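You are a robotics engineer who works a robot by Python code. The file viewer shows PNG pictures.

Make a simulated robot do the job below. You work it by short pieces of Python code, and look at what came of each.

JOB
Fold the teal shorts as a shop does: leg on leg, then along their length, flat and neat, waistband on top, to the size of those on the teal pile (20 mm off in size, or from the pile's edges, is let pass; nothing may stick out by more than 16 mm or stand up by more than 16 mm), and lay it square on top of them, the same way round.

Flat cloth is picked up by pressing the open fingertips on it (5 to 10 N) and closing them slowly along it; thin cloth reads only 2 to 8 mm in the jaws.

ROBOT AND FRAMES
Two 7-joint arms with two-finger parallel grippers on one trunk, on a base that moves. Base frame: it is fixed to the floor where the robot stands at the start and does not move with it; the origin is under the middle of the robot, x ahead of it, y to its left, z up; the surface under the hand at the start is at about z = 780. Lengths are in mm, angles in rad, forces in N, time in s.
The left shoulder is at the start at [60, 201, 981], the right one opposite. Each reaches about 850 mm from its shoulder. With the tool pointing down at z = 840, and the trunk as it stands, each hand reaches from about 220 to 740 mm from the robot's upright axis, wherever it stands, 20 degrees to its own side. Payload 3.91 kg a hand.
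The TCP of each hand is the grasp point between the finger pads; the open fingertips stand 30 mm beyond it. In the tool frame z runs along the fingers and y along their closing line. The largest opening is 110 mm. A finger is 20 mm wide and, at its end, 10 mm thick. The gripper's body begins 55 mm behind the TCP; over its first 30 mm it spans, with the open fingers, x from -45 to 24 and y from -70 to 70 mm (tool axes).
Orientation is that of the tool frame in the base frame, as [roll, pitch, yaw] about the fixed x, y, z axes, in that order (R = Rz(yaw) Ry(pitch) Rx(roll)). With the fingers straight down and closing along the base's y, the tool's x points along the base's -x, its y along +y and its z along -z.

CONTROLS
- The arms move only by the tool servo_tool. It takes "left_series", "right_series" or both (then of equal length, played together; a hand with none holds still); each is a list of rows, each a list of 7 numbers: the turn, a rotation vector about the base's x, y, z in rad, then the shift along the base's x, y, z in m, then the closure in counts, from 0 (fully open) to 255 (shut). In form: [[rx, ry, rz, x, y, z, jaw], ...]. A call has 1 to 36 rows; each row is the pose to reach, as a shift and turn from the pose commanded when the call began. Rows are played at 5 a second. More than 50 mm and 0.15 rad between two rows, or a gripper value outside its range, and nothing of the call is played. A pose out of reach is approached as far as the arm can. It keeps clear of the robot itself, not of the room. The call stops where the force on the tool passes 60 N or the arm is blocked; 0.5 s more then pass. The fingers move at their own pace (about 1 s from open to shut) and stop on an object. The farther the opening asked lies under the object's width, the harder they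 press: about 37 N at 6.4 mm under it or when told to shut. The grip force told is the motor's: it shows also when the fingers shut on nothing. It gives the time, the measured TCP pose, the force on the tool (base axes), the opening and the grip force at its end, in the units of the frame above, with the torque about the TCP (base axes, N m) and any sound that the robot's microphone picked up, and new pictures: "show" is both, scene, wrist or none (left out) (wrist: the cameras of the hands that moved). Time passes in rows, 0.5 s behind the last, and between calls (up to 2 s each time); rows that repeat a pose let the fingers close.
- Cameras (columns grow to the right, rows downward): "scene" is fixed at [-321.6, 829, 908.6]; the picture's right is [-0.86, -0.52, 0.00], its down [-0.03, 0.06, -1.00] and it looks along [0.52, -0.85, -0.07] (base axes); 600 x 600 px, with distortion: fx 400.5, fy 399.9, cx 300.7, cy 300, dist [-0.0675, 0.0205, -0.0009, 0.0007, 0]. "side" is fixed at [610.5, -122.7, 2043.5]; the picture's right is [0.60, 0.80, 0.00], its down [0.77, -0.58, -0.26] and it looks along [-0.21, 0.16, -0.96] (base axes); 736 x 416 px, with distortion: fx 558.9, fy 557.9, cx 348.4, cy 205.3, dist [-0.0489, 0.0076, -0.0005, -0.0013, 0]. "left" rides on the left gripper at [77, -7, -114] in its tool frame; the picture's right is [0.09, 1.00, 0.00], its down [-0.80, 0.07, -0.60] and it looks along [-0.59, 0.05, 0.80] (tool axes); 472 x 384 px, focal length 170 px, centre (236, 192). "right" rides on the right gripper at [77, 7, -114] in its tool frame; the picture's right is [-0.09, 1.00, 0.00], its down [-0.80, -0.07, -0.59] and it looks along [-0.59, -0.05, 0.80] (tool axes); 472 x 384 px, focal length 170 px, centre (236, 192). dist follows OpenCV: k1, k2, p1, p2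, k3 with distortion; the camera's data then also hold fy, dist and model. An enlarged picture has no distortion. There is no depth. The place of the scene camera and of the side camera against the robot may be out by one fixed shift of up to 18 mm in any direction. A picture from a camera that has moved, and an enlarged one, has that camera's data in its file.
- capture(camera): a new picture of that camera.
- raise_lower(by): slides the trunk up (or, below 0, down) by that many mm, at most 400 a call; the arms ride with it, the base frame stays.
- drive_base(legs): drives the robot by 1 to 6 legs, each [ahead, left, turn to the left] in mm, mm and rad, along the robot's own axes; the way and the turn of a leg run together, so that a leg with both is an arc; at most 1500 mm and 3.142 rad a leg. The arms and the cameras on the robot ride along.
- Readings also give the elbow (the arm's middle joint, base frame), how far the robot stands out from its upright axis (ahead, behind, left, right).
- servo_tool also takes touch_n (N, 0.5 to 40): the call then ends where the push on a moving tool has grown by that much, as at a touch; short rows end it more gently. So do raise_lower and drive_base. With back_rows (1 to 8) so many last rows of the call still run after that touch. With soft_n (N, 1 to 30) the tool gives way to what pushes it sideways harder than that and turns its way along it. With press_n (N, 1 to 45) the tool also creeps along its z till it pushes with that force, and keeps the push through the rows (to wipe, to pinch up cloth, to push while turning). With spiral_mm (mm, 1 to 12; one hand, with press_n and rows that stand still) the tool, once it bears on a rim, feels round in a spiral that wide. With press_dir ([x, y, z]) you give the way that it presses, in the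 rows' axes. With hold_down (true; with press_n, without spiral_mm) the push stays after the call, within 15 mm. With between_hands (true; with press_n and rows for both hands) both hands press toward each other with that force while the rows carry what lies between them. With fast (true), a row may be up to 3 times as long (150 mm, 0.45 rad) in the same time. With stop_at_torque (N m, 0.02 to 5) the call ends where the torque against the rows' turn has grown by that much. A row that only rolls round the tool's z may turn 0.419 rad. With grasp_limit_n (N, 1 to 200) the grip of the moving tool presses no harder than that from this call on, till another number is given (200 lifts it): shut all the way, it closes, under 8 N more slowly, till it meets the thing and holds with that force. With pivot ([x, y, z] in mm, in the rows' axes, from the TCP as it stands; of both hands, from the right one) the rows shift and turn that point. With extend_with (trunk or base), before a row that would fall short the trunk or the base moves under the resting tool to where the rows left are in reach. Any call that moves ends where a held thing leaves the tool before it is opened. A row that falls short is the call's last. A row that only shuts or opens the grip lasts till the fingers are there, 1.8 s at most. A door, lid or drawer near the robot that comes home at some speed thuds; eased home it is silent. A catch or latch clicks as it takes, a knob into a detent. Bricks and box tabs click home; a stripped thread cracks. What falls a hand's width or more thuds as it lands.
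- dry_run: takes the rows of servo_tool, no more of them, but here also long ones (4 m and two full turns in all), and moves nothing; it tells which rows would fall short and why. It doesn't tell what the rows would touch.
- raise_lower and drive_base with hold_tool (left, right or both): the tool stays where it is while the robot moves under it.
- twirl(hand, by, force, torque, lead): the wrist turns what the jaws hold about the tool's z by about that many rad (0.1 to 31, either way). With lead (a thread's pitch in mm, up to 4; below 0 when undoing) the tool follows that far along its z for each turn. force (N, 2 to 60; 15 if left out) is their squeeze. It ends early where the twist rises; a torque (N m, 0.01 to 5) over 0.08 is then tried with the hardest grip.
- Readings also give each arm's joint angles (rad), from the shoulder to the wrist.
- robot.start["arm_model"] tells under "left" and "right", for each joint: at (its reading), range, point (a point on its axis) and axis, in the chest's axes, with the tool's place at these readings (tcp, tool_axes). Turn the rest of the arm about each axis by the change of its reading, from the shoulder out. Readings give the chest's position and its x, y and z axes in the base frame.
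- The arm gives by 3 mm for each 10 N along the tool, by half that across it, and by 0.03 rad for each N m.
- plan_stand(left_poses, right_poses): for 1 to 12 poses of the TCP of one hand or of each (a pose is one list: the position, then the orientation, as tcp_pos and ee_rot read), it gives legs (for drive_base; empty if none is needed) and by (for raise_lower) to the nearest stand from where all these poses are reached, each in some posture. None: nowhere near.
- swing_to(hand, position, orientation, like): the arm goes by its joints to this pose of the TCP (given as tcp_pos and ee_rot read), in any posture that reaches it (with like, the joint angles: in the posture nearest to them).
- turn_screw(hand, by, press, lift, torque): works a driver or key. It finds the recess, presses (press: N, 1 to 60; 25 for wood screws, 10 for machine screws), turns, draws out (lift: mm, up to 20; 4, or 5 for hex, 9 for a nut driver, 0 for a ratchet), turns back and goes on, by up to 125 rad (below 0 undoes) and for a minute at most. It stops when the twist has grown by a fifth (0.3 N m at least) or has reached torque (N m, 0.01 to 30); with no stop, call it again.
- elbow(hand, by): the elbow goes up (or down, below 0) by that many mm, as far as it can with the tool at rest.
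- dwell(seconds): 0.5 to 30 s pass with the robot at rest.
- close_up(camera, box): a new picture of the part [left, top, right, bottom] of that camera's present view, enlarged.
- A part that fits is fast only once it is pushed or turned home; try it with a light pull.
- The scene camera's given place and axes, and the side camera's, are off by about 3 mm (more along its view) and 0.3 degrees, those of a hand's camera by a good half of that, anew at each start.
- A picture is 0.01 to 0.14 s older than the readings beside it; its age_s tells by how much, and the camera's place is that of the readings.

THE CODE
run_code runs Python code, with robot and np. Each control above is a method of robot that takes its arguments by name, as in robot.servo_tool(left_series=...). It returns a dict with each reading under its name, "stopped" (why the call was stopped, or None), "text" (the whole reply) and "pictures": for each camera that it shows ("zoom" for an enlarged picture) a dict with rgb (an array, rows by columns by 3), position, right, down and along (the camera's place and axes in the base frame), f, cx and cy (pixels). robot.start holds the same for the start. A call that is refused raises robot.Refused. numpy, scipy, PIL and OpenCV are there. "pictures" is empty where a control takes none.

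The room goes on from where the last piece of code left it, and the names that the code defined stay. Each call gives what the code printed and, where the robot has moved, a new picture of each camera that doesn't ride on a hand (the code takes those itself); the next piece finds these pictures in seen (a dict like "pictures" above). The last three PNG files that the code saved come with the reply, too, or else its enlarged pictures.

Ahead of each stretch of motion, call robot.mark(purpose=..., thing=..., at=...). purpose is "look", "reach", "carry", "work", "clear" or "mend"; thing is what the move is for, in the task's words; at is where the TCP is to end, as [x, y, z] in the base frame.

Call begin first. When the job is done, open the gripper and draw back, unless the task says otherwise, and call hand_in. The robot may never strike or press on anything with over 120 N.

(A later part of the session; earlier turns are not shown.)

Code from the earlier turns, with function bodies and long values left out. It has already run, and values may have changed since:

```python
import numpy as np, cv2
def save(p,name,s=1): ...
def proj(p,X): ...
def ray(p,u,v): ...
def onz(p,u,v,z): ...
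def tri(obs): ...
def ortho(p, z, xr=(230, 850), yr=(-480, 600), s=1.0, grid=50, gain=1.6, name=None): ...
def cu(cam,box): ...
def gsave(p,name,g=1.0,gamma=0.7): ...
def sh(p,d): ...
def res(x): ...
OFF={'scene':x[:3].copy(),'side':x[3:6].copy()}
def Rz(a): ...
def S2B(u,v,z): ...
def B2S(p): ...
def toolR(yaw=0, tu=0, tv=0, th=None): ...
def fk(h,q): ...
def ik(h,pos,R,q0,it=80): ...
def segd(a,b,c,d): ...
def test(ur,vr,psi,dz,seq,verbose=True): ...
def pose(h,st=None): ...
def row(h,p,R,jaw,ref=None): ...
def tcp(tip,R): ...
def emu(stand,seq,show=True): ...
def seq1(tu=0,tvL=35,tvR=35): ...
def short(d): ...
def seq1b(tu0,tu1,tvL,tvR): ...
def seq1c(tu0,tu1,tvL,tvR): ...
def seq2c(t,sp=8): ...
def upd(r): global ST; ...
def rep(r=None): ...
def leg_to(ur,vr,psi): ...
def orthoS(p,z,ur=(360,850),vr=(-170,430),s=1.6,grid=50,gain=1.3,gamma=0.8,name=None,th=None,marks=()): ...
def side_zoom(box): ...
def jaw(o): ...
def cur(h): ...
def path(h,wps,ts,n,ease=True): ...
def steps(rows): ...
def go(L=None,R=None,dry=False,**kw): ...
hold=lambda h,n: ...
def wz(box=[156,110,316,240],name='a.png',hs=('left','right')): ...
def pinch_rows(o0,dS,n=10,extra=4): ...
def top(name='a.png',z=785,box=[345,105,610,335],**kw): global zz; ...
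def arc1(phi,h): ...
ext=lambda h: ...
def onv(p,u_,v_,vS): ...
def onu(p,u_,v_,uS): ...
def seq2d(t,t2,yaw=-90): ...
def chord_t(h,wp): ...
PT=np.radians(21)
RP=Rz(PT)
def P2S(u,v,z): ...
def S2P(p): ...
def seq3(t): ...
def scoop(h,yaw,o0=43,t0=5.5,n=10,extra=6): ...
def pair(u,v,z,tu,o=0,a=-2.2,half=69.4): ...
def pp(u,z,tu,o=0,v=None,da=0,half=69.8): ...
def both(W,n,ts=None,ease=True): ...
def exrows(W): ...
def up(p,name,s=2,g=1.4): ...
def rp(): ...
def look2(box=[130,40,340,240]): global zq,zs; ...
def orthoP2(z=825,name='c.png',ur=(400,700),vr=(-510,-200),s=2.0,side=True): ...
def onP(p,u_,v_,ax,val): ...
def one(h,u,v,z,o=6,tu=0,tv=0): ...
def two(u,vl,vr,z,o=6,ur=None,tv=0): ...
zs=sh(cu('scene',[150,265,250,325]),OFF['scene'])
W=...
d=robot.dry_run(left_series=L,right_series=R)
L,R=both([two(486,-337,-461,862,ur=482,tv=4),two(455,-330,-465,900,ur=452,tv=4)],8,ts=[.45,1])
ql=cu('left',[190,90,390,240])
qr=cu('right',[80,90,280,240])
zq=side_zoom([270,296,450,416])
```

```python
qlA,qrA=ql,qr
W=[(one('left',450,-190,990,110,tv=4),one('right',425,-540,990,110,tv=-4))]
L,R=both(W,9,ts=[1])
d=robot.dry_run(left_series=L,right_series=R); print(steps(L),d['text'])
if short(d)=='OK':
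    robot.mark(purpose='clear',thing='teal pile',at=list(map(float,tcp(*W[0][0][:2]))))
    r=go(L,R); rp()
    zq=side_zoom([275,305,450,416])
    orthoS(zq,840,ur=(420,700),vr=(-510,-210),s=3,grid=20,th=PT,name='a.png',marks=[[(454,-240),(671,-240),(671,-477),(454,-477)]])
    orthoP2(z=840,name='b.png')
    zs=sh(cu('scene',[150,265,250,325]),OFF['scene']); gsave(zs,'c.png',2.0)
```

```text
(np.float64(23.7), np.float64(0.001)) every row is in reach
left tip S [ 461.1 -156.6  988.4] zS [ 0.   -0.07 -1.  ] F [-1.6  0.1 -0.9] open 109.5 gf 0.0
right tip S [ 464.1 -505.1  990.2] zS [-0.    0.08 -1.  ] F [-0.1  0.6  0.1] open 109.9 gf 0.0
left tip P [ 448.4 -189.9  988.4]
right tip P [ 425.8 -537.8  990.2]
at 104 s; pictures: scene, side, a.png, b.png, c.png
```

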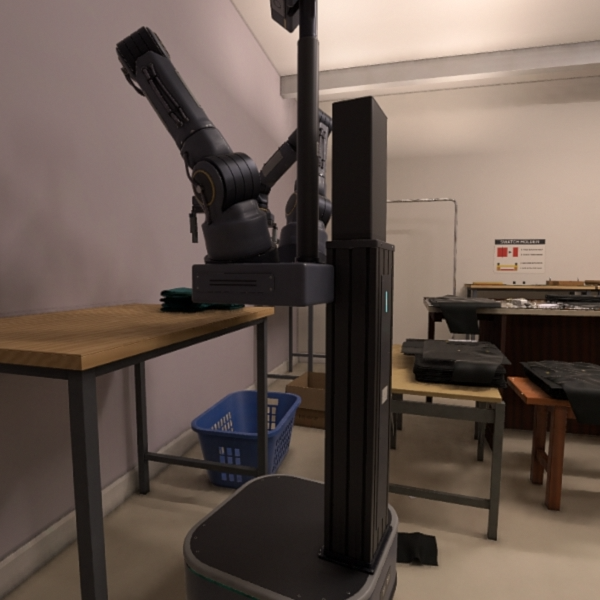

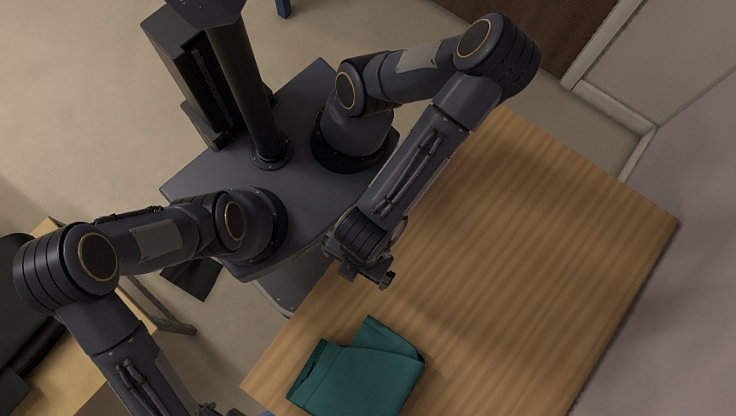

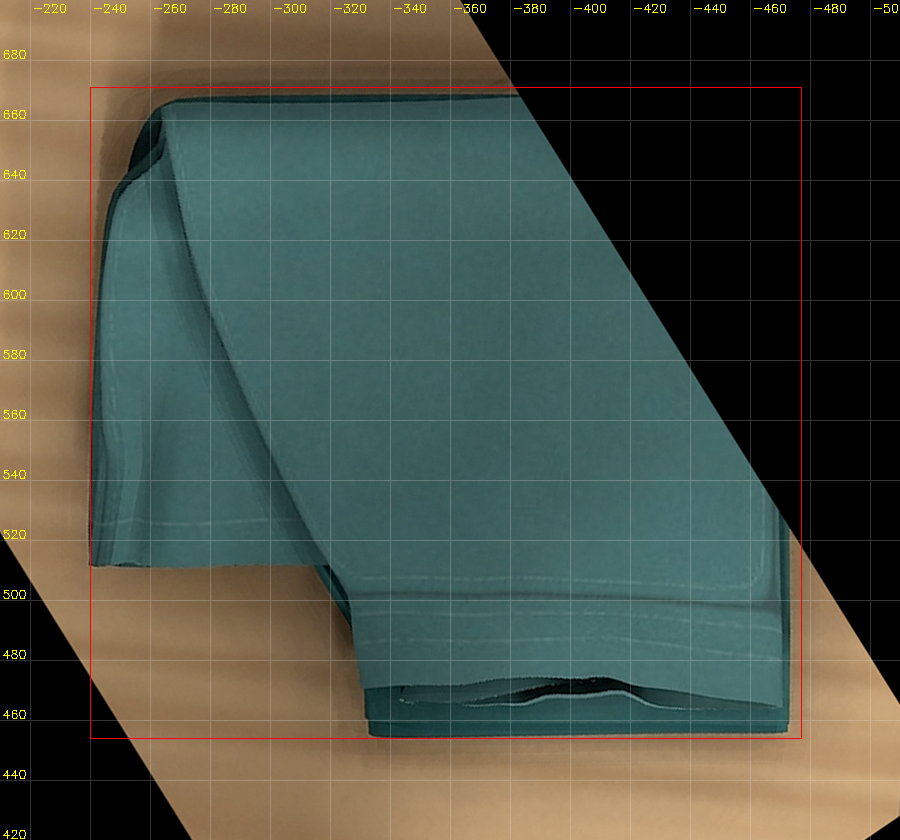

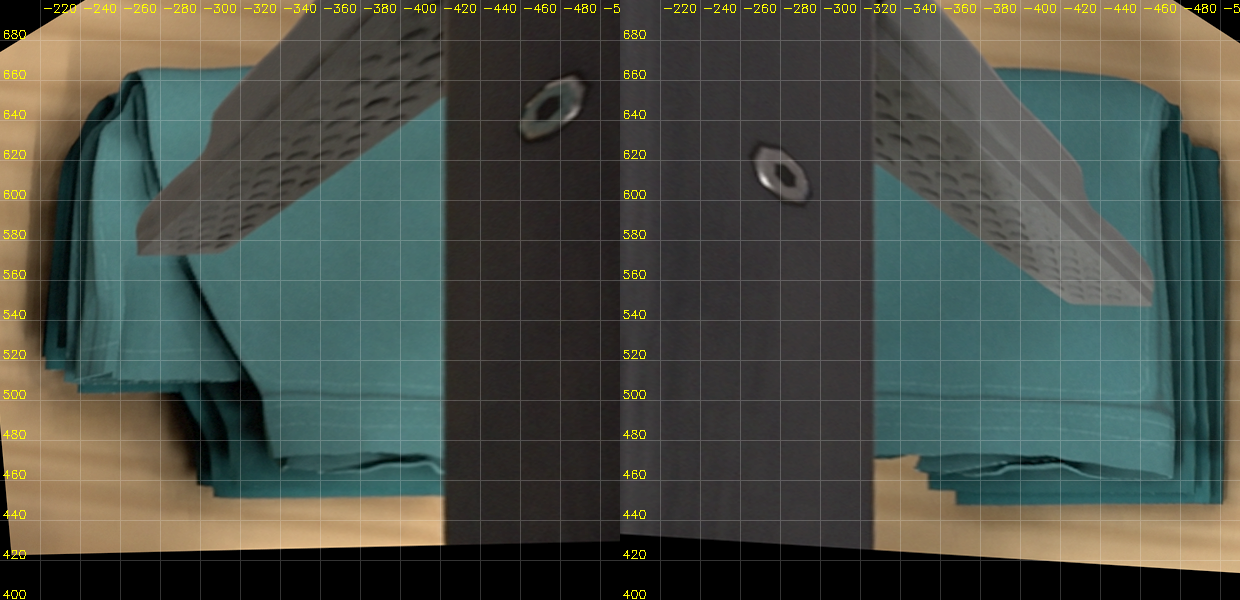

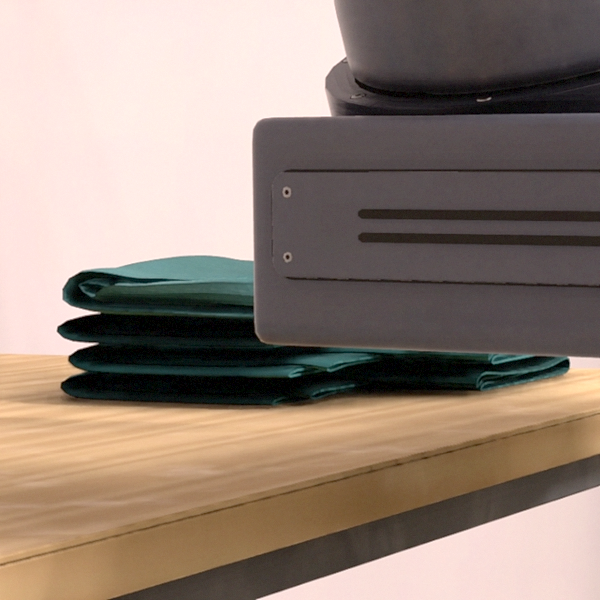

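```python
def viaortho(p,u,v,z): 
    uv=proj(p,RP@np.array([u,v,z])); return (p,uv[0],uv[1])
for nm,o in {
 'waist left corner':[viaortho(zq,470.7,-330,840),(qlA,283/2,296/2)],
 'waist left seam':[viaortho(zq,502,-326.5,840),(qlA,410/2,289/2)],
 'under pair corner':[viaortho(zq,467,-343.5,840),(qlA,253/2,326/2)],
 'waist right corner':[viaortho(zq,465,-470.5,840),(qrA,685/2,258/2)],
 'stitch bend right':[viaortho(zq,507.5,-462.5,840),(qrA,527/2,321/2)],
 'pile waist left':[viaortho(zq,460.5,-332,840),(qlA,230/2,253/2)],
 }.items():
    X,e=tri(o); print(nm,(X@RP).round(1),e)
for px,v_ in[((88,270),-268),((150,262),-340),((185,256),-385),((215,257),-430),((240,261),-460)]:
    print('fold top',onP(zs,*px,1,v_).round(1))
print('fold bottom',onP(zs,100,311,1,-258).round(1))
up(cu('left',[215,130,345,260]),'a.png'); up(cu('right',[120,130,250,260]),'b.png')
# stereo of the cloth's grain for the body's height
zs6=sh(cu('scene',[155,275,205,315]),OFF['scene']); gsave(zs6,'c.png',2.2)
```

```text
waist left corner [ 471.4 -329.9  847. ] [array([0.7, 0.1]), array([-0.8,  0.2])]
waist left seam [ 502.6 -326.2  845.9] [array([ 1.1, -0.1]), array([-1.2,  0.6])]
under pair corner [ 466.5 -343.6  836.9] [array([-0.6, -0.2]), array([ 0.7, -0.1])]
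waist right corner [ 464.6 -471.1  834.3] [array([-0.1, -0.1]), array([-0.1, -0. ])]
stitch bend right [ 507.1 -462.   842.8] [array([-0.4, -0.8]), array([-0.9, -0.3])]
pile waist left [ 459.2 -331.9  817.6] [array([-0.2, -0.1]), array([ 0.3, -0. ])]
fold top [ 652.9 -268.   845.1]
fold top [ 655.5 -340.   846.6]
fold top [ 657.4 -385.   848.4]
fold top [ 661.2 -430.   846.2]
fold top [ 659.8 -460.   842.7]
fold bottom [ 641.1 -258.   824.1]
at 104 s; pictures: a.png, b.png, c.png
```

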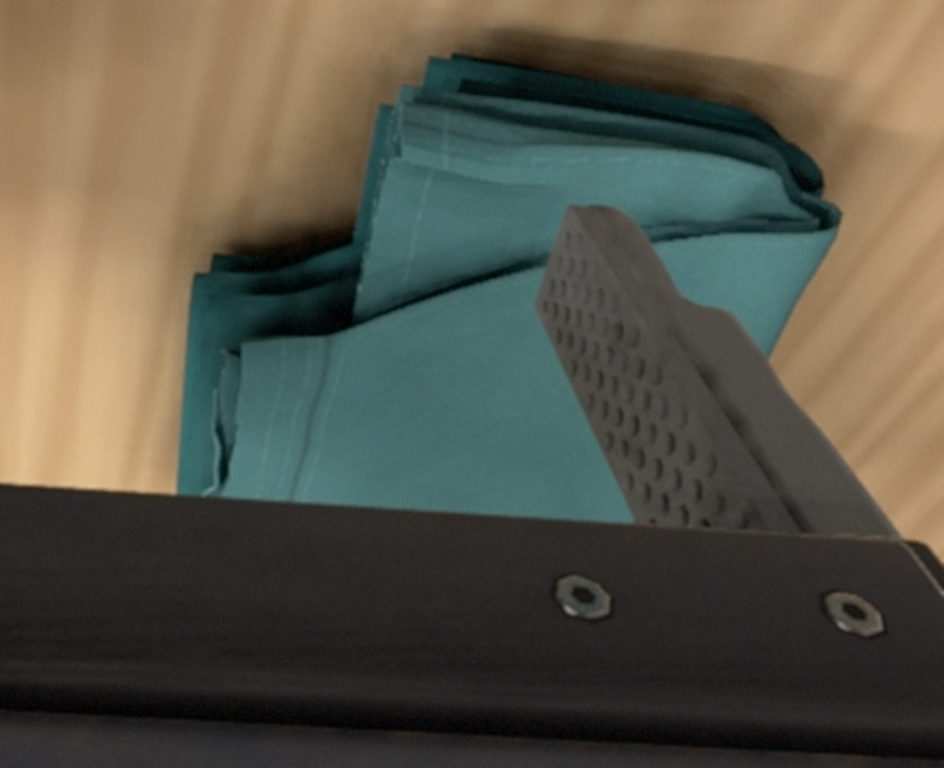

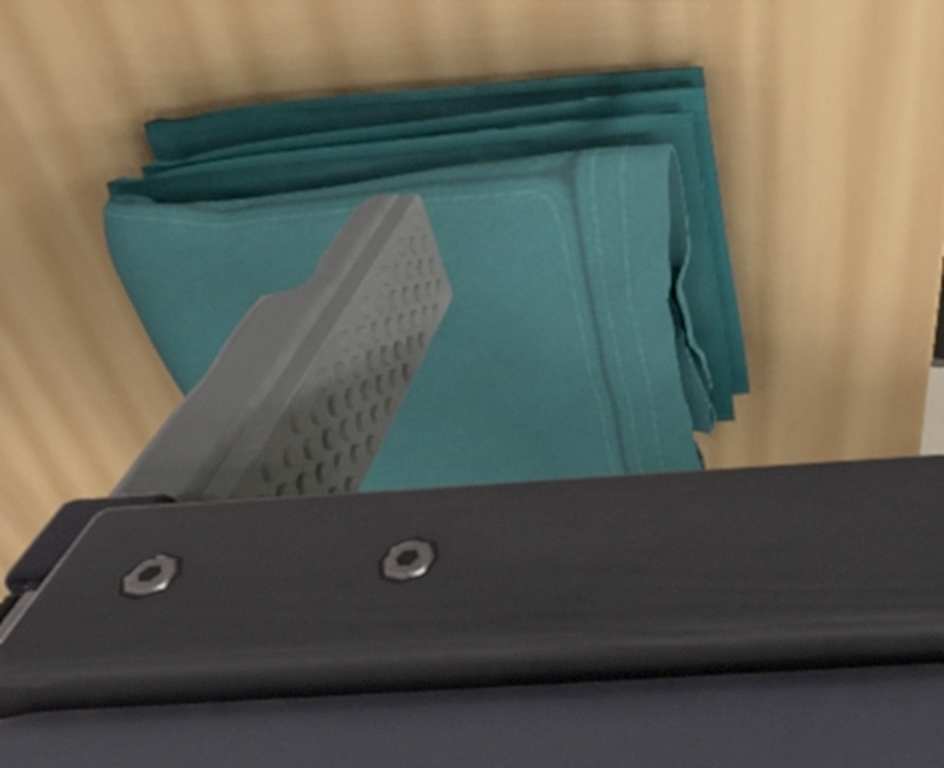

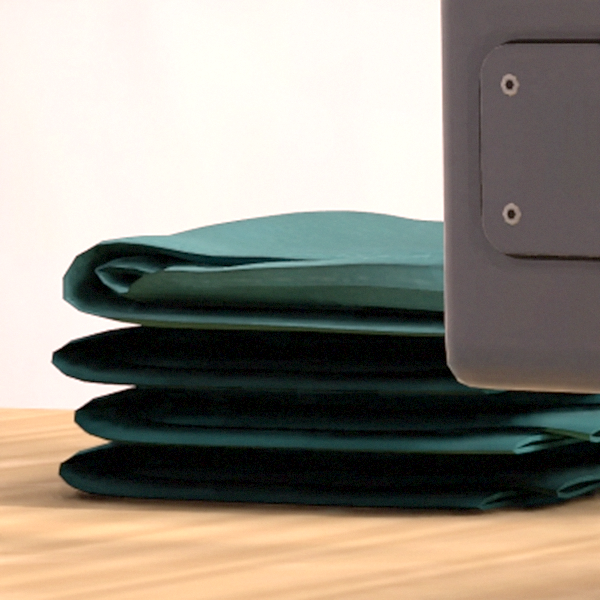

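Request:
hand_in()

```text
Handed in.
```

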